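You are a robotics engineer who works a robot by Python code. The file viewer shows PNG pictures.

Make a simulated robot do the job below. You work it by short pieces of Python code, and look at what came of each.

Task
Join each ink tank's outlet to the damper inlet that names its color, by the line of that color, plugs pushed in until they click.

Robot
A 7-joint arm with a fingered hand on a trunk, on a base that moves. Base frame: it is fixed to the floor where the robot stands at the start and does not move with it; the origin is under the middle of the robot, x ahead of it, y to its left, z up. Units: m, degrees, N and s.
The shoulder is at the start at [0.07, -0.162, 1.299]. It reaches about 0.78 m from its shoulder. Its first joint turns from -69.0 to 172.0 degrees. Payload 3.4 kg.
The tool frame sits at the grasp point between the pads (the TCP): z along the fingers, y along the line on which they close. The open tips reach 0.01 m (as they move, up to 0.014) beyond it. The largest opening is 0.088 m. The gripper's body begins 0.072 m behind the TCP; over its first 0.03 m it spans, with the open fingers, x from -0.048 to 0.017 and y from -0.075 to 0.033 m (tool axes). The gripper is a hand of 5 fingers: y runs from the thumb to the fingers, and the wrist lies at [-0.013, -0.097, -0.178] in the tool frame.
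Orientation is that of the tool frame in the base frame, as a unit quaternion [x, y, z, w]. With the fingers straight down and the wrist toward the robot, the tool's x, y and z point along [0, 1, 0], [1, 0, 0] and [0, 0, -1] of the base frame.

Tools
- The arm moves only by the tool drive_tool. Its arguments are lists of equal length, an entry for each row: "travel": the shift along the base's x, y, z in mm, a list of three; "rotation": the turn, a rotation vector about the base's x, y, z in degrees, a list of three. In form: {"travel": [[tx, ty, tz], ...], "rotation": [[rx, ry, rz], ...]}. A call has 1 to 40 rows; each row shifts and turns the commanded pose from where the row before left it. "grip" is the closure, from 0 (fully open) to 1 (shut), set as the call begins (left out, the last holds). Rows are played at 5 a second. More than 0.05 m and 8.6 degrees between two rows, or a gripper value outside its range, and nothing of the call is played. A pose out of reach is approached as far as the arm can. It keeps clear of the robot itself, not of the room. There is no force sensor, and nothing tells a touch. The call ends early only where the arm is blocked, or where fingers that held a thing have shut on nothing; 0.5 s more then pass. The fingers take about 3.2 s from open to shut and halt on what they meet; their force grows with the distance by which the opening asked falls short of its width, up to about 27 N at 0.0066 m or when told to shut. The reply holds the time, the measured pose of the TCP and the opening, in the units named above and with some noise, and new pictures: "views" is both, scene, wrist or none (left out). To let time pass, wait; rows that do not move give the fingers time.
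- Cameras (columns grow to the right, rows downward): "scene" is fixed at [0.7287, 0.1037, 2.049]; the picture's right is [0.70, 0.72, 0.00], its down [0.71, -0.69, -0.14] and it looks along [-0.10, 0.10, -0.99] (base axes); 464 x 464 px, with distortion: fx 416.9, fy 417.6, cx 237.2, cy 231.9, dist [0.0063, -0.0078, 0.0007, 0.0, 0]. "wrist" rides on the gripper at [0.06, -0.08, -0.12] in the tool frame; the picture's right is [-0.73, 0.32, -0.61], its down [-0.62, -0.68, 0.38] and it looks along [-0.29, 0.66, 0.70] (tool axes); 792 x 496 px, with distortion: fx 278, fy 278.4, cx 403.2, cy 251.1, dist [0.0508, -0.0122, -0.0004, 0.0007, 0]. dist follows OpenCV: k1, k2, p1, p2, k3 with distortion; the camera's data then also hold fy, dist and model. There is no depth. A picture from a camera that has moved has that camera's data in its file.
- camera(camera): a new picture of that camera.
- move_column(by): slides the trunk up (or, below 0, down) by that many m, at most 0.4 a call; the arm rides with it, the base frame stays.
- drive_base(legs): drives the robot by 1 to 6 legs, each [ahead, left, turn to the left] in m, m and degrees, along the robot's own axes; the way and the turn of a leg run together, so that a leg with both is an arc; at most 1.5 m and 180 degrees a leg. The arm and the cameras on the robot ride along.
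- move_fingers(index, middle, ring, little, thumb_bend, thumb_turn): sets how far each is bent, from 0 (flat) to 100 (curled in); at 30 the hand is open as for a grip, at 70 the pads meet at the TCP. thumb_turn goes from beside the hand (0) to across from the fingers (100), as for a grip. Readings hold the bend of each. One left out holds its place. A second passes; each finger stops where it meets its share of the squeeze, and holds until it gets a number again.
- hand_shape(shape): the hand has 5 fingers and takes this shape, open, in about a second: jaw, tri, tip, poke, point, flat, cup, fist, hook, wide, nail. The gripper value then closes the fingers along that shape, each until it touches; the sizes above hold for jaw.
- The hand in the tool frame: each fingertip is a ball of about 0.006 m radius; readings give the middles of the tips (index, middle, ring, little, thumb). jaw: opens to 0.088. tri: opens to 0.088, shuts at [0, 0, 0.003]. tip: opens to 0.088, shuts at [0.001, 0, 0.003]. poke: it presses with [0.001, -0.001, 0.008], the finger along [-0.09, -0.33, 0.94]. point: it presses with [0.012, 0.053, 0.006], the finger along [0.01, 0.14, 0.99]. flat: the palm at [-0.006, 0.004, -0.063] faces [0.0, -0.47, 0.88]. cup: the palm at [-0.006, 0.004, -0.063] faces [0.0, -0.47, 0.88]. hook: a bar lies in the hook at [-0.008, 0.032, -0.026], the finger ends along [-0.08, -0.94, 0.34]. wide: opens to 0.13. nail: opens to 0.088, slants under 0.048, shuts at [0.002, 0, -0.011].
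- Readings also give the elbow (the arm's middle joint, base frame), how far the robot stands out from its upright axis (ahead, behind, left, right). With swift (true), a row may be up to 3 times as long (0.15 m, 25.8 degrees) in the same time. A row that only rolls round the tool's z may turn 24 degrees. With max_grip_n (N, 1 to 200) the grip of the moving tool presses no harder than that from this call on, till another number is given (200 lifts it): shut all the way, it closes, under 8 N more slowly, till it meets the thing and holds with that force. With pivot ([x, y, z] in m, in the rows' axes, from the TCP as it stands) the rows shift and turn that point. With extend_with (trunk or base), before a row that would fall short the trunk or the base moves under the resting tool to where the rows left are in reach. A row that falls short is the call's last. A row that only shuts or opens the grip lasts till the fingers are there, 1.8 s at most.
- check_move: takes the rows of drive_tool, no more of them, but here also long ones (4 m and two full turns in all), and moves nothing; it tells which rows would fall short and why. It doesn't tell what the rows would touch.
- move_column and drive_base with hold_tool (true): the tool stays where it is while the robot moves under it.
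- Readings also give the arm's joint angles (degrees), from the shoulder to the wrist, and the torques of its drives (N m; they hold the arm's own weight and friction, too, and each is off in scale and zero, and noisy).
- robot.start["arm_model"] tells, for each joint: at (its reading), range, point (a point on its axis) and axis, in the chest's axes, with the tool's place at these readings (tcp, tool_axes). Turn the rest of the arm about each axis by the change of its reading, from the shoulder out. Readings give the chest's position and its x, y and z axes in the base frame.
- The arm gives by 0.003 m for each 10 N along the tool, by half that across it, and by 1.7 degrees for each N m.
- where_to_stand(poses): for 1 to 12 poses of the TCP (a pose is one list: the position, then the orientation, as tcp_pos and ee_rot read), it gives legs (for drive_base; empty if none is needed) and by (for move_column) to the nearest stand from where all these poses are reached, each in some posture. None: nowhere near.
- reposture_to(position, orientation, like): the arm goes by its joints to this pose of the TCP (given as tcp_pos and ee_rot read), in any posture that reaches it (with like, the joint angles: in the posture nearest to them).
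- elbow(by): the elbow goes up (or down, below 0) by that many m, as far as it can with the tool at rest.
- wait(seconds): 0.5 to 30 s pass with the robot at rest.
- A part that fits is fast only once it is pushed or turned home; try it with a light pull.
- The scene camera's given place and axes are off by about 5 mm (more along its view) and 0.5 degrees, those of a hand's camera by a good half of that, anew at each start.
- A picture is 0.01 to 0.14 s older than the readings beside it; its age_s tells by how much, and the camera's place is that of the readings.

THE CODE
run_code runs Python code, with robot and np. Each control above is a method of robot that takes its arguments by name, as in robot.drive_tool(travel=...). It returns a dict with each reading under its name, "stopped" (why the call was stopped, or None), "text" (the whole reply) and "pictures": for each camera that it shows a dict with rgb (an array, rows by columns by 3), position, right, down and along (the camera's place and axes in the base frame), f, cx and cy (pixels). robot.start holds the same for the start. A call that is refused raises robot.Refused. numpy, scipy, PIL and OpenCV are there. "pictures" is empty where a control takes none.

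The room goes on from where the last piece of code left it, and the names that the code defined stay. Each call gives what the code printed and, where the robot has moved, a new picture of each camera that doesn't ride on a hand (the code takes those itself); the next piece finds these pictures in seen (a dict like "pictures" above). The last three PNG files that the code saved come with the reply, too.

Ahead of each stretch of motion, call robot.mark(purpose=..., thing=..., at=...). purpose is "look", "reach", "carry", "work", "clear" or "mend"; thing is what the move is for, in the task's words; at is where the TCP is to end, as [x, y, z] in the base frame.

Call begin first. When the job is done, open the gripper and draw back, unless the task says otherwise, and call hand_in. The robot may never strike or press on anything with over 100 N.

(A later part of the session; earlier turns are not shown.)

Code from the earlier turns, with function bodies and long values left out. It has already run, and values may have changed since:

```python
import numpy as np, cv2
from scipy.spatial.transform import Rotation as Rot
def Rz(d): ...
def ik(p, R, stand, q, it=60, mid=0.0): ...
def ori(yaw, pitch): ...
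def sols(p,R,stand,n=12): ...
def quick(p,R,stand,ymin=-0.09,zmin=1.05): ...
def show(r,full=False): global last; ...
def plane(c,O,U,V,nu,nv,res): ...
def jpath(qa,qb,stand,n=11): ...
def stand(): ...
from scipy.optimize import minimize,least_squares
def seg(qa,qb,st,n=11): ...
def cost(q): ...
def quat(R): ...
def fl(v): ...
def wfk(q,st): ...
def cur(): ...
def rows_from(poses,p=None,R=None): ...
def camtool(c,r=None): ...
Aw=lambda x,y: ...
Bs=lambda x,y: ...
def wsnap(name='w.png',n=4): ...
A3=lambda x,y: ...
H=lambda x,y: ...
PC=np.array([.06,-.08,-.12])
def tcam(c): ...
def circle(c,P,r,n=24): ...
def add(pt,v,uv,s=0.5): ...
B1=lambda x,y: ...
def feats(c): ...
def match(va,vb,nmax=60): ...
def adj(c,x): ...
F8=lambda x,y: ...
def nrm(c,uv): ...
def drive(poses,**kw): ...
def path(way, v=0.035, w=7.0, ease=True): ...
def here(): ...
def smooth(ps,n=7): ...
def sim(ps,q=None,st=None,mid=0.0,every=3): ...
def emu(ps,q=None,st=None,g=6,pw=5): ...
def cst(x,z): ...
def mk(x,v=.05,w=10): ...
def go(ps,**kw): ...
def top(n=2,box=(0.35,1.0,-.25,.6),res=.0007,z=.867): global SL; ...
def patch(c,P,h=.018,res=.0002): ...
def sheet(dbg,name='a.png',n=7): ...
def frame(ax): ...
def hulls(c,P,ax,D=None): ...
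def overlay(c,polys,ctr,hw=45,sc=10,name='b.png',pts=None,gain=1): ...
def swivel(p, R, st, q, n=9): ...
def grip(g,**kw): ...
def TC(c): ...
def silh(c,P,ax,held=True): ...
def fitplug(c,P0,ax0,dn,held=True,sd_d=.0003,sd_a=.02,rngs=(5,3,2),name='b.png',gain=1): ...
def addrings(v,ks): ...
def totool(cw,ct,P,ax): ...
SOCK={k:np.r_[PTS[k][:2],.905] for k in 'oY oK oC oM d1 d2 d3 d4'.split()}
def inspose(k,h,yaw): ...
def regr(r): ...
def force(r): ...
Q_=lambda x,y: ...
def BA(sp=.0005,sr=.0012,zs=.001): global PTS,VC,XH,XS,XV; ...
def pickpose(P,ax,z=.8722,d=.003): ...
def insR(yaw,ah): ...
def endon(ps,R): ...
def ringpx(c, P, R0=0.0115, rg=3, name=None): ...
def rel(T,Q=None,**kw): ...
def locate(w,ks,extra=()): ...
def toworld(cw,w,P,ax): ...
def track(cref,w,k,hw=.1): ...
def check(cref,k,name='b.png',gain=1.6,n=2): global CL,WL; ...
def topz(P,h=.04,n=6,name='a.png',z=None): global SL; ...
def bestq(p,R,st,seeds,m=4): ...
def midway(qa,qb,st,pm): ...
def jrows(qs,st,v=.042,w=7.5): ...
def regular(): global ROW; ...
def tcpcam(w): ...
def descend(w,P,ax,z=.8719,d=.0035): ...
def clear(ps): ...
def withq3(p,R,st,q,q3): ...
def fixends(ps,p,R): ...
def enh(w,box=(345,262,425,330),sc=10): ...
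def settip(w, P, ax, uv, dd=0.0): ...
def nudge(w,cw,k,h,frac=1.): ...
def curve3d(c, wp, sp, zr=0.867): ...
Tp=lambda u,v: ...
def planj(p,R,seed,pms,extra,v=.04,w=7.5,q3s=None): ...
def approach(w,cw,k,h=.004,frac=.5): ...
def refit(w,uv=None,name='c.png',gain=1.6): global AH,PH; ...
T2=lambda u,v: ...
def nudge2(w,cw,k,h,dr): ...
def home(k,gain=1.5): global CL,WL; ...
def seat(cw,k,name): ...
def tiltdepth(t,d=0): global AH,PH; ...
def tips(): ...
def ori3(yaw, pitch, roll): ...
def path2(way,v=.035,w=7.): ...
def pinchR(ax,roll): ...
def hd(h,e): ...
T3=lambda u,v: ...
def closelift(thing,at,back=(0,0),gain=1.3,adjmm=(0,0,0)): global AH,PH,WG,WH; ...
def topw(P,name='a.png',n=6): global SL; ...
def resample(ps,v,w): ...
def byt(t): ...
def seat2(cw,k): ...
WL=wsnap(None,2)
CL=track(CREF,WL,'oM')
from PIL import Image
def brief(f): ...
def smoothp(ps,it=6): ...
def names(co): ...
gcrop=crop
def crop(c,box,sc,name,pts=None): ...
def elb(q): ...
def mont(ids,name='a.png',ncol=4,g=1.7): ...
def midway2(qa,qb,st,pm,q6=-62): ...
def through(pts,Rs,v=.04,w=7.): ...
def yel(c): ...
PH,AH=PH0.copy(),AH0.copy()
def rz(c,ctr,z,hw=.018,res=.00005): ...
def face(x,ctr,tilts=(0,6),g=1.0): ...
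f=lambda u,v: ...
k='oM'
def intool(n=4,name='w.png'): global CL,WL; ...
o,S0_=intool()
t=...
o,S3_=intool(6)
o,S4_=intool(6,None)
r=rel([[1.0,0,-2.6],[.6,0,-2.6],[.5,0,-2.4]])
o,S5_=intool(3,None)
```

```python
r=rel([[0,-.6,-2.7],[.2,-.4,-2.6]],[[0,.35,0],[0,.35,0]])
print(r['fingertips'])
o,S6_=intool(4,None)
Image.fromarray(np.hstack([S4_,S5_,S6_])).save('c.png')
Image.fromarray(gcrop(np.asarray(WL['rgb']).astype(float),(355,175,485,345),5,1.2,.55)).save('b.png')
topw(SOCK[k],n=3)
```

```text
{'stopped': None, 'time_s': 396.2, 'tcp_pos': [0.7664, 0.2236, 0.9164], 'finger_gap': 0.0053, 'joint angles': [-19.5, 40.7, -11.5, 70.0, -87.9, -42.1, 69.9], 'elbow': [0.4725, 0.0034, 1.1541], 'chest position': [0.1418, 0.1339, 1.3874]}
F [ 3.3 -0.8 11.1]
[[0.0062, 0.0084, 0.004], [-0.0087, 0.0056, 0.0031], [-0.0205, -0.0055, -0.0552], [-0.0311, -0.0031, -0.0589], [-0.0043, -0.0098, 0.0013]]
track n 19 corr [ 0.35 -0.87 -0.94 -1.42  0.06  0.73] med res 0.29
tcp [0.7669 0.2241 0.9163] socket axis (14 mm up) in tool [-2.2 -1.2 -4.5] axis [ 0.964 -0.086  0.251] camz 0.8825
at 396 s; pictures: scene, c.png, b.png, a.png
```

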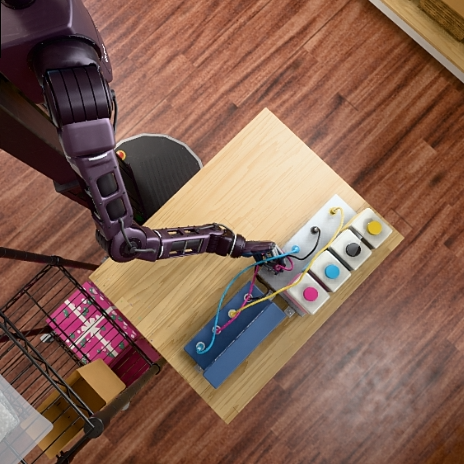

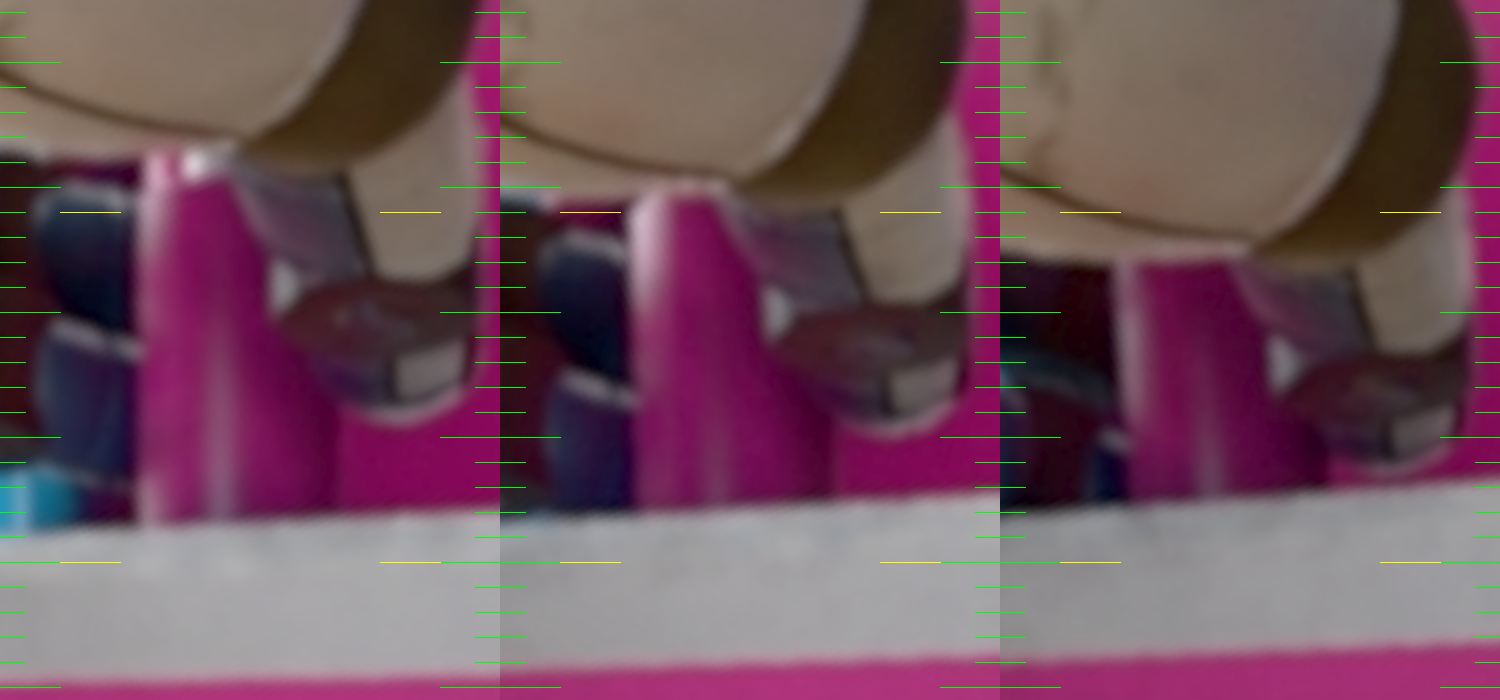

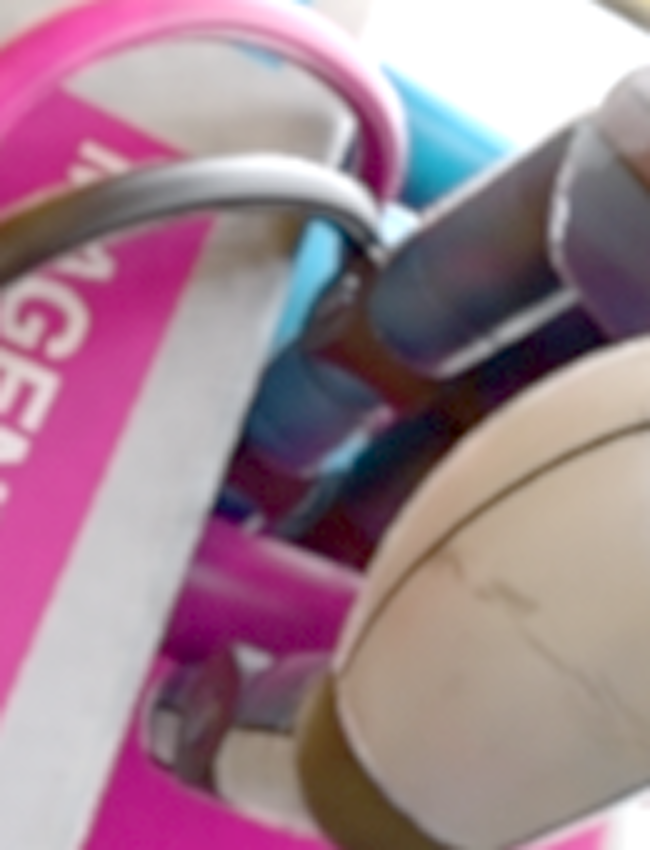

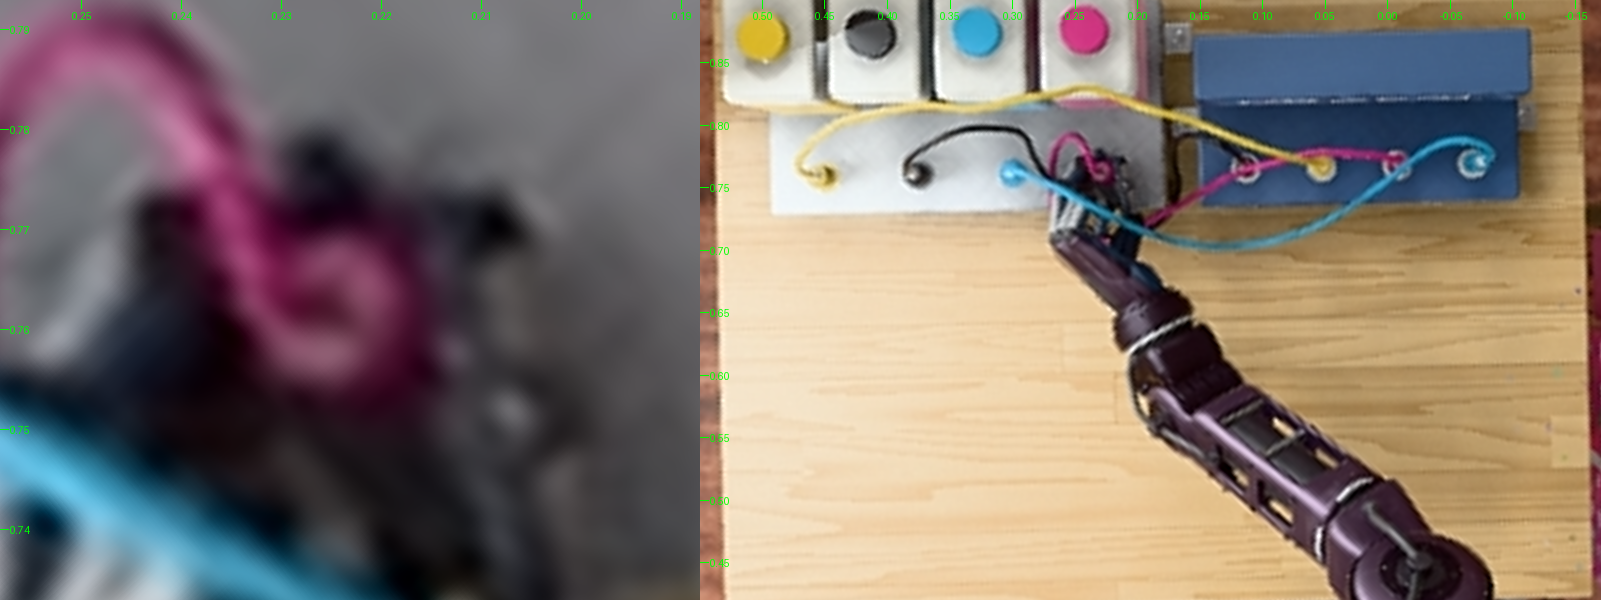

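```python
robot.mark(purpose='mend',thing='fingers slid down the magenta plug',at=[.7615,.2245,.928])
r=rel([[-.8,.3,3.5],[0,0,0],[0,0,0],[0,0,0],[-1,.3,2],[-1.3,.3,5],[-1,.1,5.5]],grip=.76,max_grip_n=15)
print(r['fingertips'])
```

```text
{'stopped': None, 'time_s': 398.1, 'tcp_pos': [0.7613, 0.2234, 0.9274], 'finger_gap': 0.0229, 'joint angles': [-22.7, 41.2, -9.2, 75.7, -83.8, -41.6, 64.5], 'elbow': [0.4738, -0.0099, 1.1575], 'chest position': [0.1423, 0.1346, 1.388]}
F [-0.2 -0.4 -0.2]
[[0.0075, 0.0168, 0.0037], [-0.0078, 0.0169, 0.003], [-0.0204, -0.0065, -0.047], [-0.0302, -0.0076, -0.0516], [0.0, -0.017, 0.0022]]
at 398 s; pictures: scene
```

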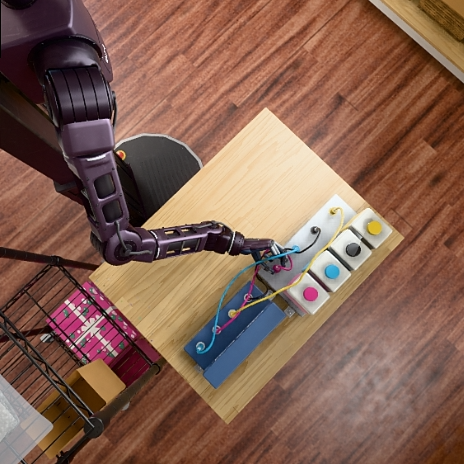

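```python
o,S7_=intool(10)
Image.fromarray(np.hstack([S0_,S3_,S7_])).save('c.png')
topw(SOCK[k])
```

```text
track n 25 corr [-0.05 -0.34 -1.14  0.03  0.7   0.66] med res 0.12
tcp [0.7597 0.2248 0.9266] socket axis (14 mm up) in tool [ 5.9 -1.8  5.1] axis [ 0.963 -0.078  0.257] camz 0.8942
at 398 s; pictures: w.png, c.png, a.png
```

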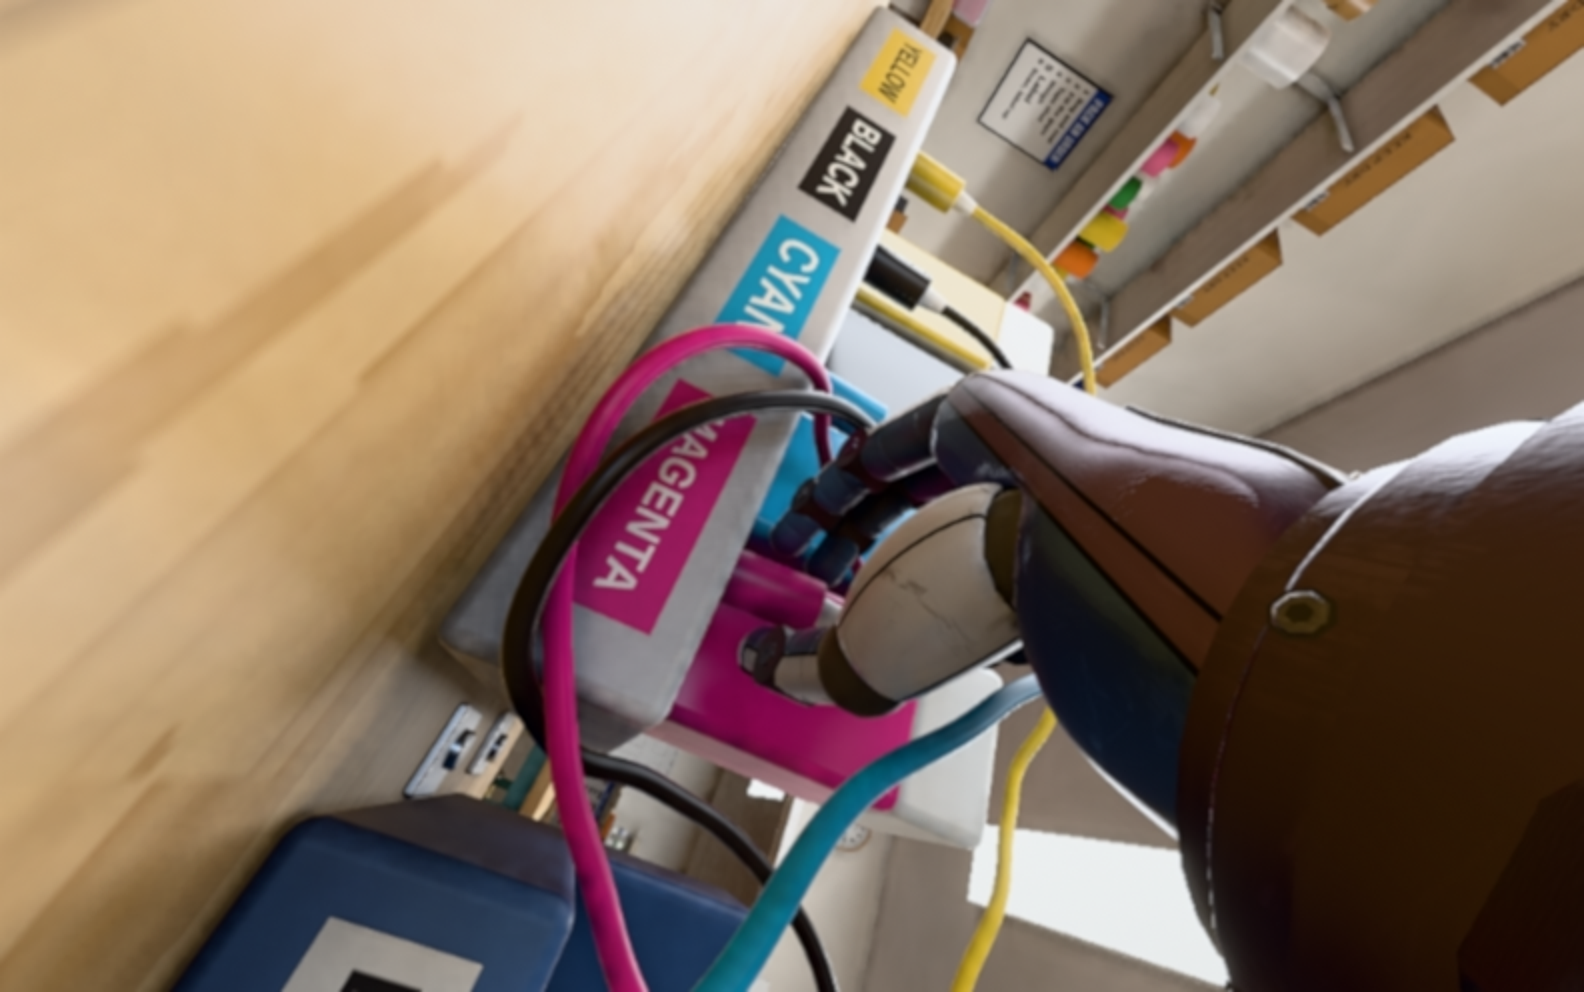

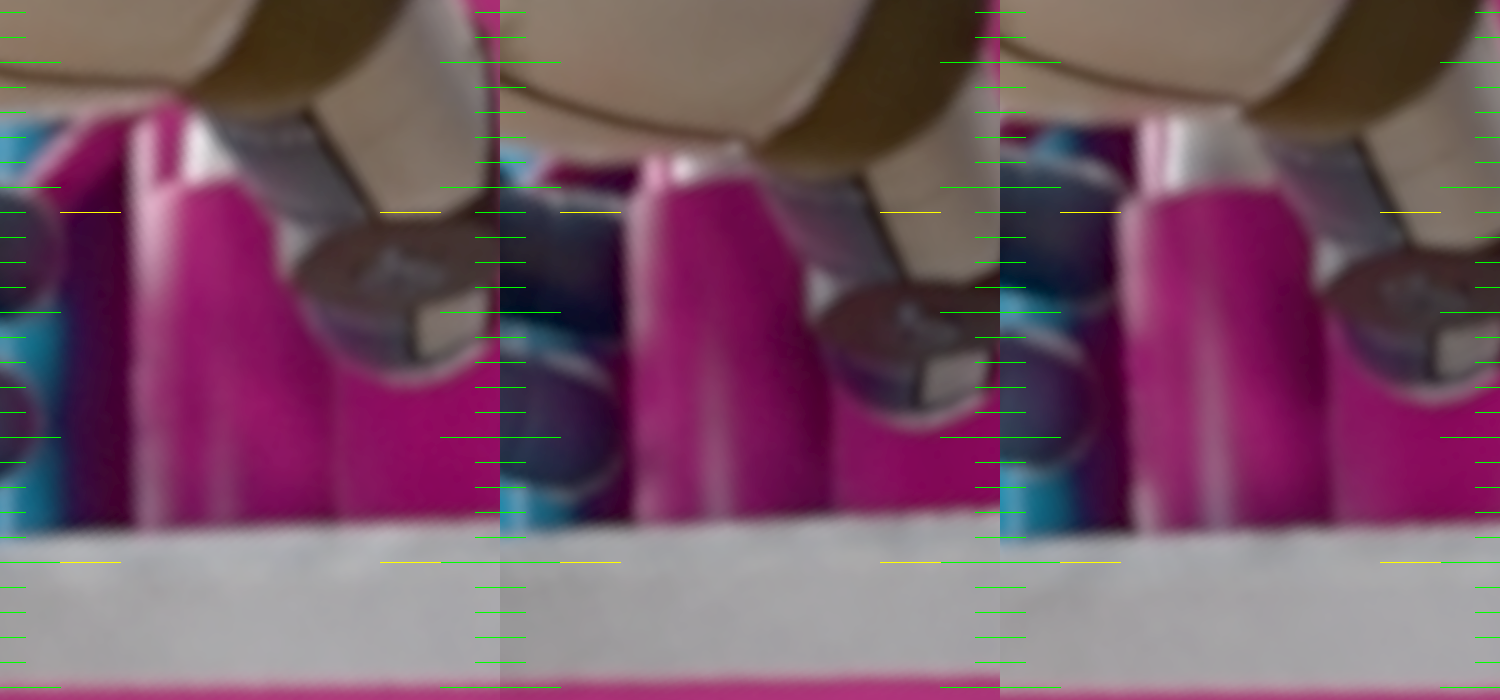

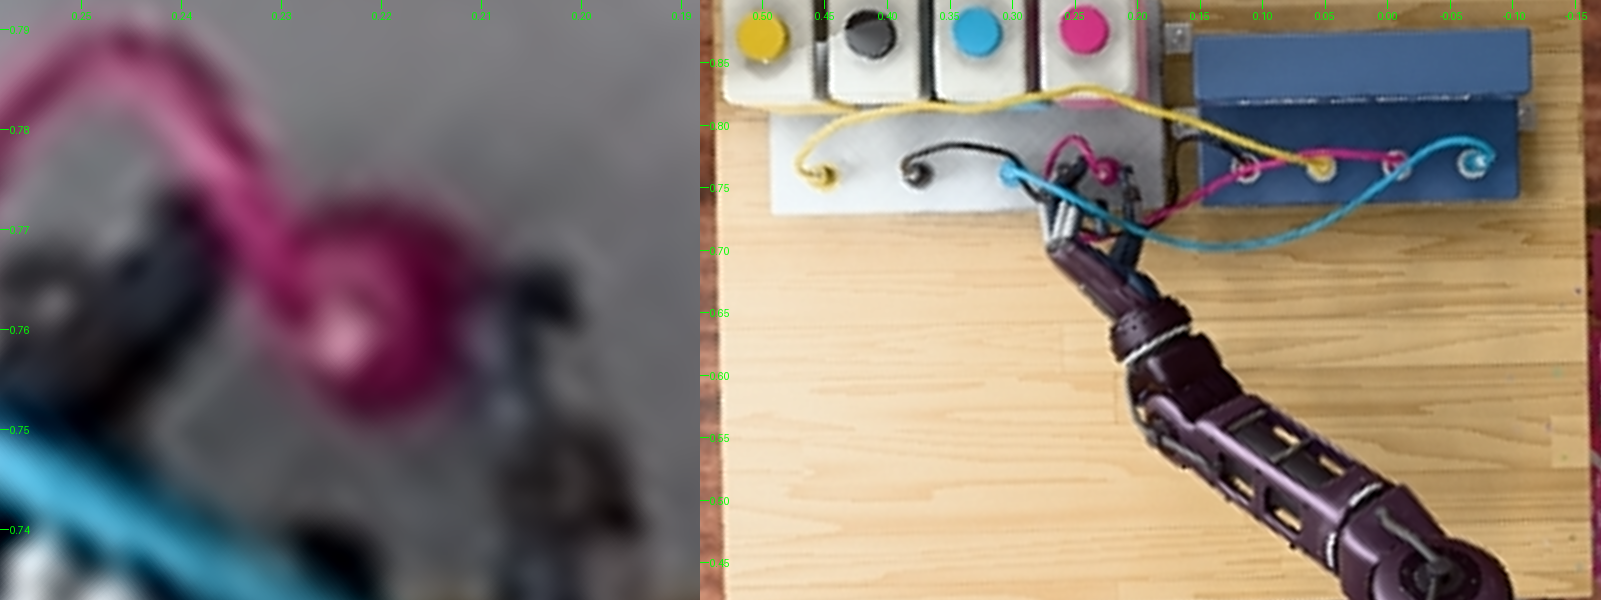

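```python
def frame():
    o,_=toworld(CL,WL,np.zeros(3),AH);Q=np.array([toworld(CL,WL,np.zeros(3),e)[1] for e in np.eye(3)]).T;return o,Q
o,Q=frame()
Ti,Tt=np.array([.0075,.0078,.003]),np.array([0,-.009,.002])
axr=Q[:,2]*[1,1,0];axr/=np.linalg.norm(axr)
ang=least_squares(lambda a:(Rot.from_rotvec(axr*a[0]).as_matrix()@Q@(Ti-Tt))[2]*1000-.8,[.3]).x[0]
Qn=Rot.from_rotvec(axr*ang).as_matrix()@Q
tg=SOCK[k]+[0,0,.0365]-Qn@((Ti+Tt)/2)
print(np.degrees(ang),tg,tg+Qn@PC,Qn@(Ti-Tt))
D=(tg-o)*1000;dr=np.degrees(axr*ang)
T=[D*[.1,.1,.35],D*[.3,.3,.4],D*[.35,.35,.2],D*[.25,.25,.05]];Qr=[dr*.1,dr*.3,dr*.37,dr*.23]
t=robot.check_move(travel=fl(T),rotation=fl(Qr))['text'];print(t)
if 'every row' in t:
    robot.mark(purpose='reach',thing='shoulders of the magenta plug',at=fl(tg))
    r=rel(T,Qr)
```

```text
22.066940855626907 [0.7613 0.222  0.946 ] [0.6222 0.1821 0.8872] [0.0017 0.0183 0.0008]
Traceback (most recent call last):
  File "code274", line 12, in <module>
    t=robot.check_move(travel=fl(T),rotation=fl(Qr))['text'];print(t)
                              ~~^^^
  File "code13", line 3, in fl
    def fl(v): return [float(x) for x in v]
                       ~~~~~^^^
TypeError: only length-1 arrays can be converted to Python scalars
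at 398 s; pictures: none, as the robot has not moved
```

```python
o,S8_=intool(8)
o,Q=frame();print('pinch middle - axis',((o+Q@((Ti+Tt)/2)-SOCK[k])*1000).round(1))
Image.fromarray(np.hstack([S0_,S7_,S8_])).save('c.png')
topw(SOCK[k])
```

```text
track n 25 corr [-0.05 -0.34 -1.14  0.04  0.71  0.66] med res 0.12
tcp [0.7597 0.2248 0.9266] socket axis (14 mm up) in tool [ 5.9 -1.8  5.1] axis [ 0.963 -0.078  0.257] camz 0.8942
pinch middle - axis [-1.8  1.2 16.8]
at 398 s; pictures: w.png, c.png, a.png
```

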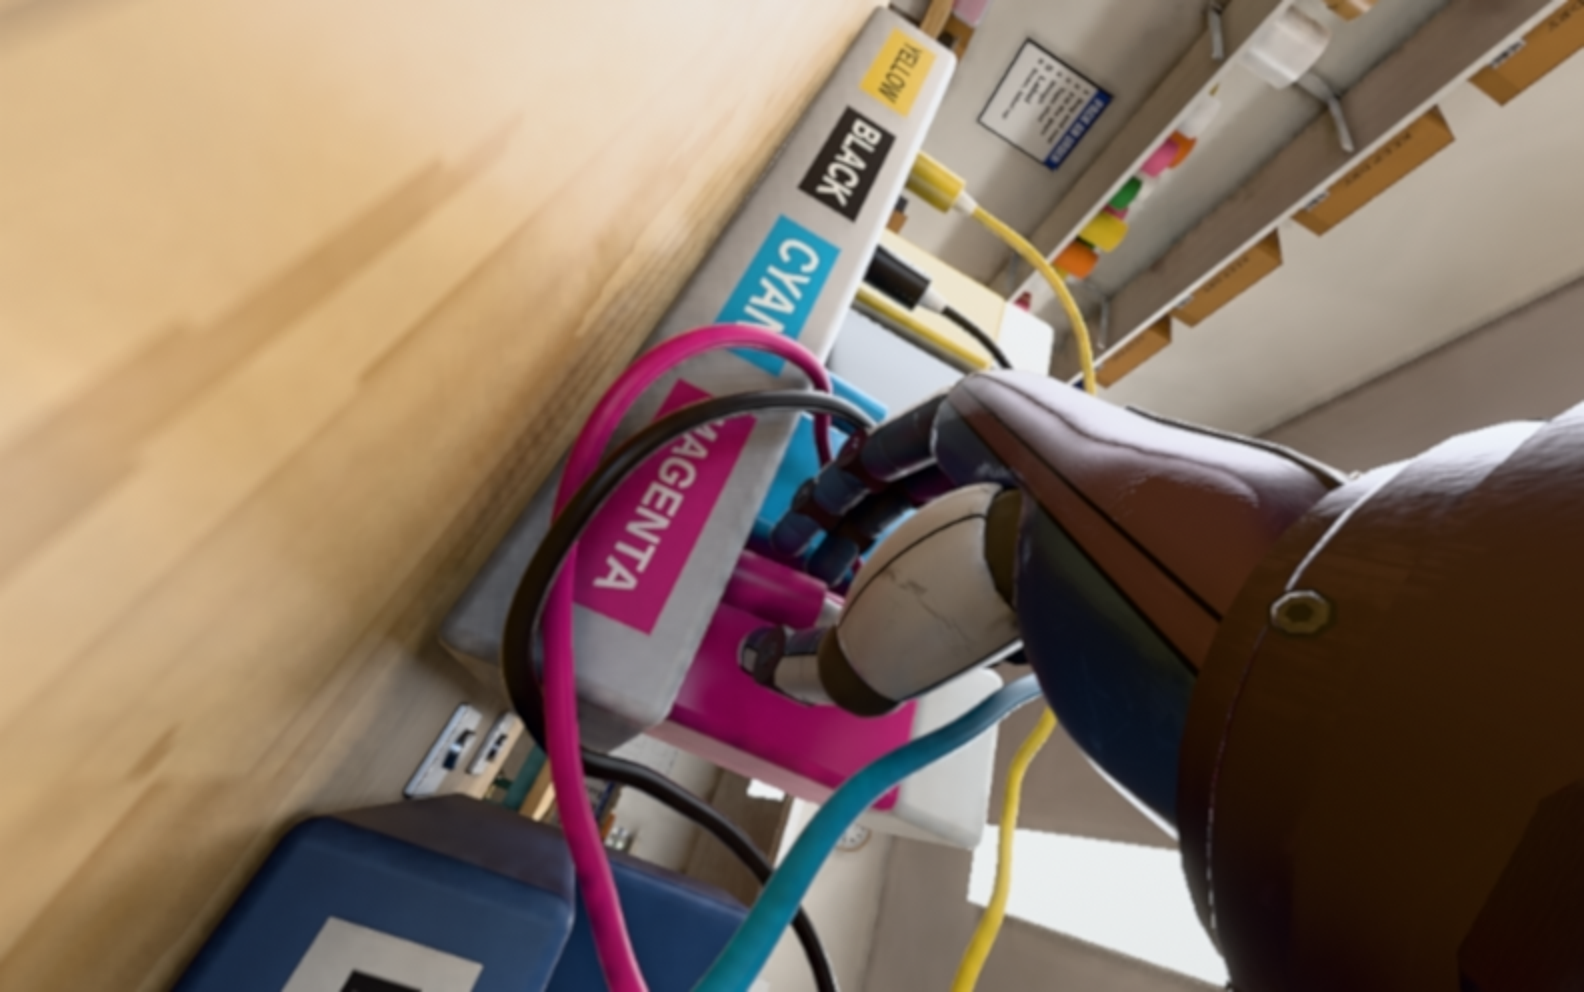

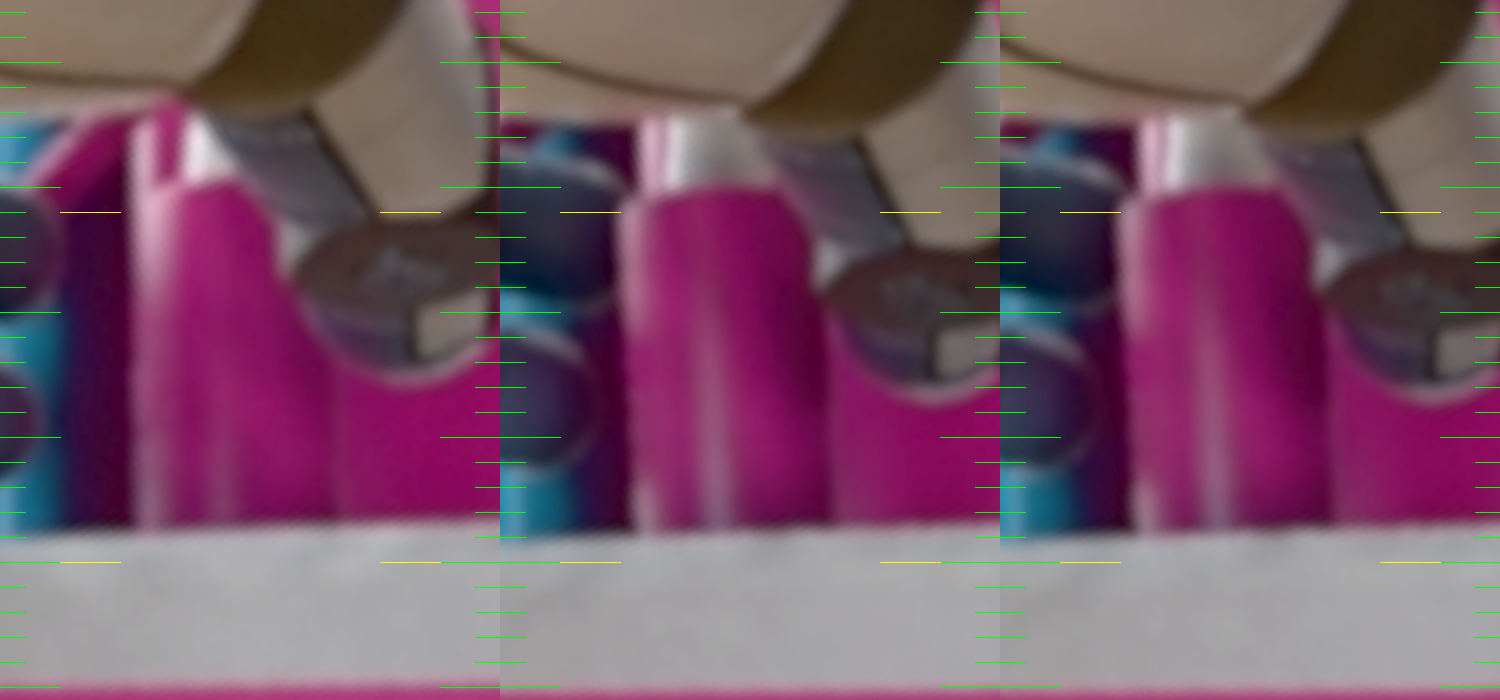

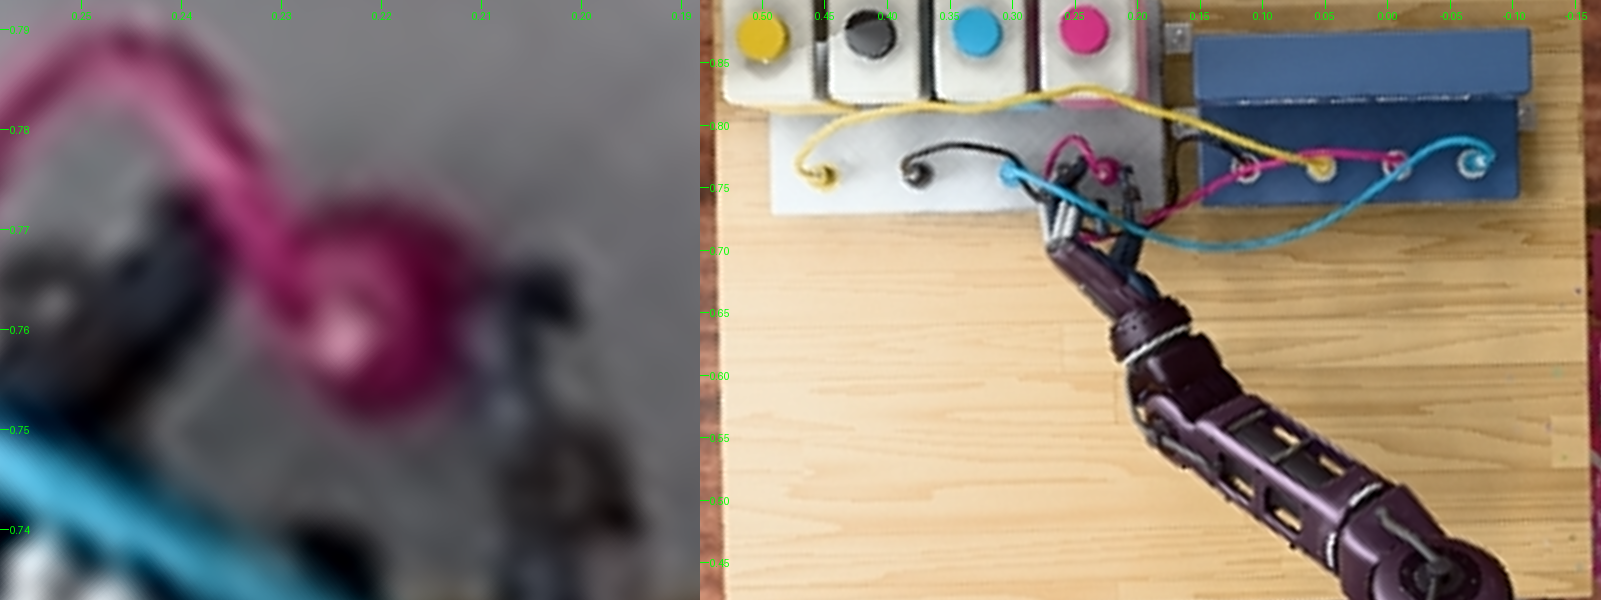

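```python
t=robot.check_move(travel=[fl(x) for x in T],rotation=[fl(x) for x in Qr])['text'];print(t)
assert 'every row' in t
robot.mark(purpose='reach',thing='shoulders of the magenta plug',at=fl(tg))
r=rel(T,Qr)
o,S8_=intool(8)
o,Q=frame();print('pinch middle - axis',((o+Q@((Ti+Tt)/2)-SOCK[k])*1000).round(1))
Image.fromarray(np.hstack([S0_,S7_,S8_])).save('c.png')
topw(SOCK[k])
```

```text
every row is in reach
fingertips at the last pose, as now bent (base frame): [[0.766, 0.239, 0.948], [0.769, 0.232, 0.96], [0.72, 0.207, 0.973], [0.717, 0.202, 0.982], [0.762, 0.205, 0.939]]
{'stopped': None, 'time_s': 399.6, 'tcp_pos': [0.7611, 0.2228, 0.9456], 'finger_gap': 0.0222, 'joint angles': [-20.6, 40.4, -12.4, 68.4, -99.1, -55.3, 96.4], 'elbow': [0.4712, -0.0012, 1.1534], 'chest position': [0.1424, 0.1349, 1.388]}
F [-0.3  0.5  0.2]
track n 20 corr [-0.8  -0.26  0.36 -0.05  0.24 -0.06] med res 0.31
tcp [0.7619 0.2232 0.946 ] socket axis (14 mm up) in tool [ 22.6 -11.8   7.3] axis [ 0.862 -0.448  0.236] camz 0.8863
pinch middle - axis [ 0.6  1.2 36.4]
at 400 s; pictures: scene, w.png, c.png, a.png
```

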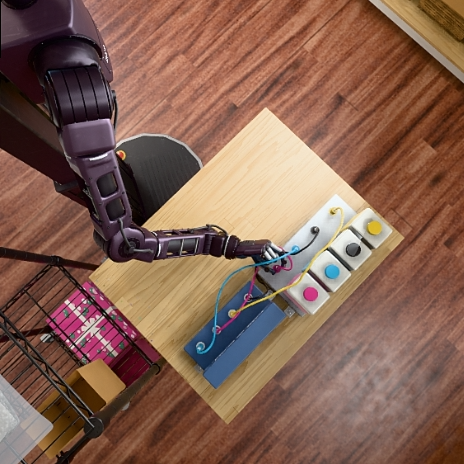

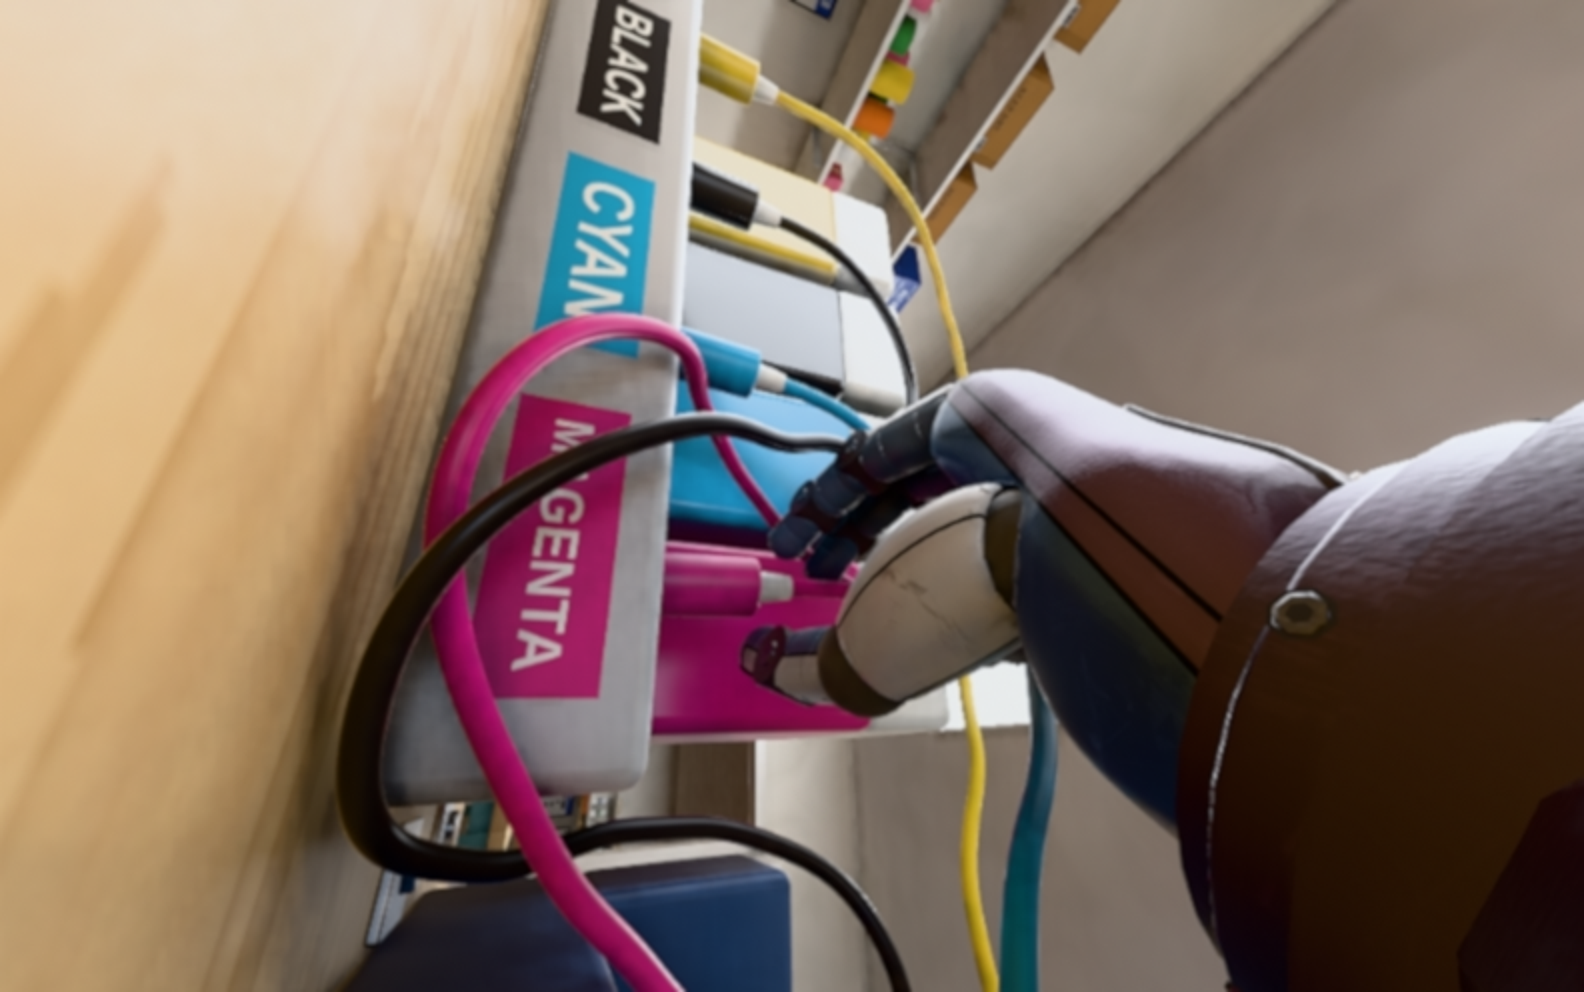

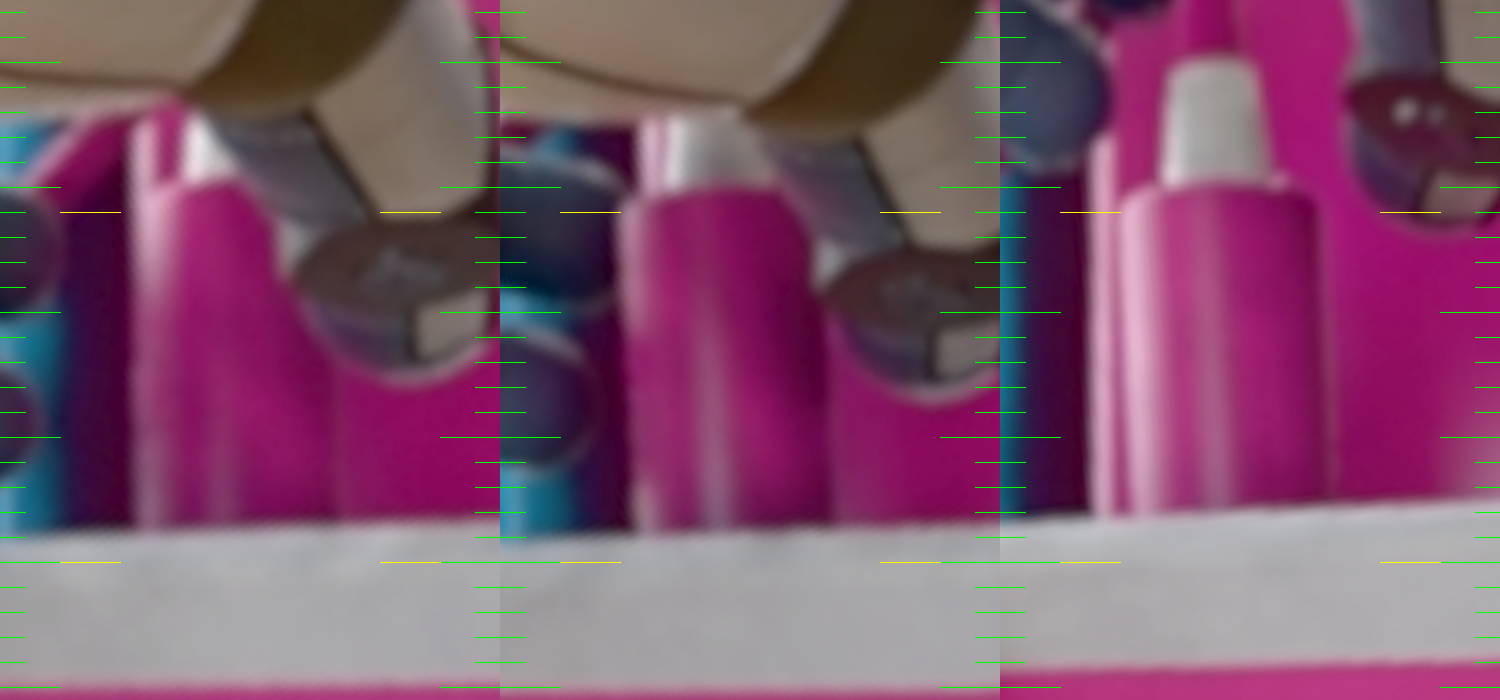

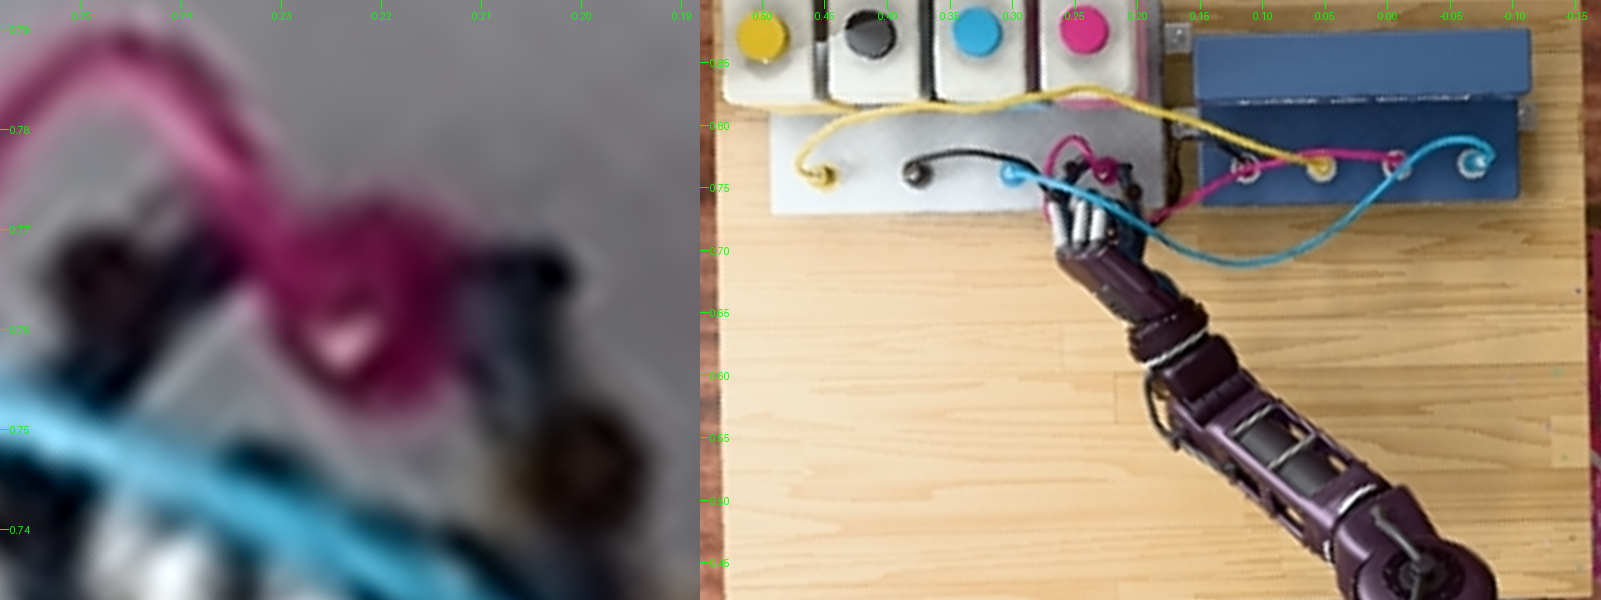

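```python
print(Ti,Tt)
r=robot.camera(camera='wrist')
print({k_:v for k_,v in r.items() if k_ not in('pictures','text')})
```

```text
[0.0075 0.0078 0.003 ] [ 0.    -0.009  0.002]
{'stopped': None, 'taken': ''}
at 400 s; pictures: none, as the robot has not moved
```

```python
o,a=intool(); topw(SOCK['oM'])
o,Q=frame(); print(Q.round(3)); print(cur())
```

```text
track n 20 corr [-0.8  -0.26  0.36 -0.07  0.24 -0.07] med res 0.31
tcp [0.7619 0.2232 0.946 ] socket axis (14 mm up) in tool [ 22.6 -11.8   7.3] axis [ 0.862 -0.448  0.236] camz 0.8863
[[-0.199  0.129  0.971]
 [ 0.466  0.885 -0.022]
 [-0.862  0.448 -0.236]]
(array([0.7611, 0.2228, 0.9456]), array([[-0.1965,  0.1294,  0.9719],
       [ 0.4668,  0.8841, -0.0233],
       [-0.8622,  0.4491, -0.2342]]))
at 400 s; pictures: w.png, c.png, a.png
```

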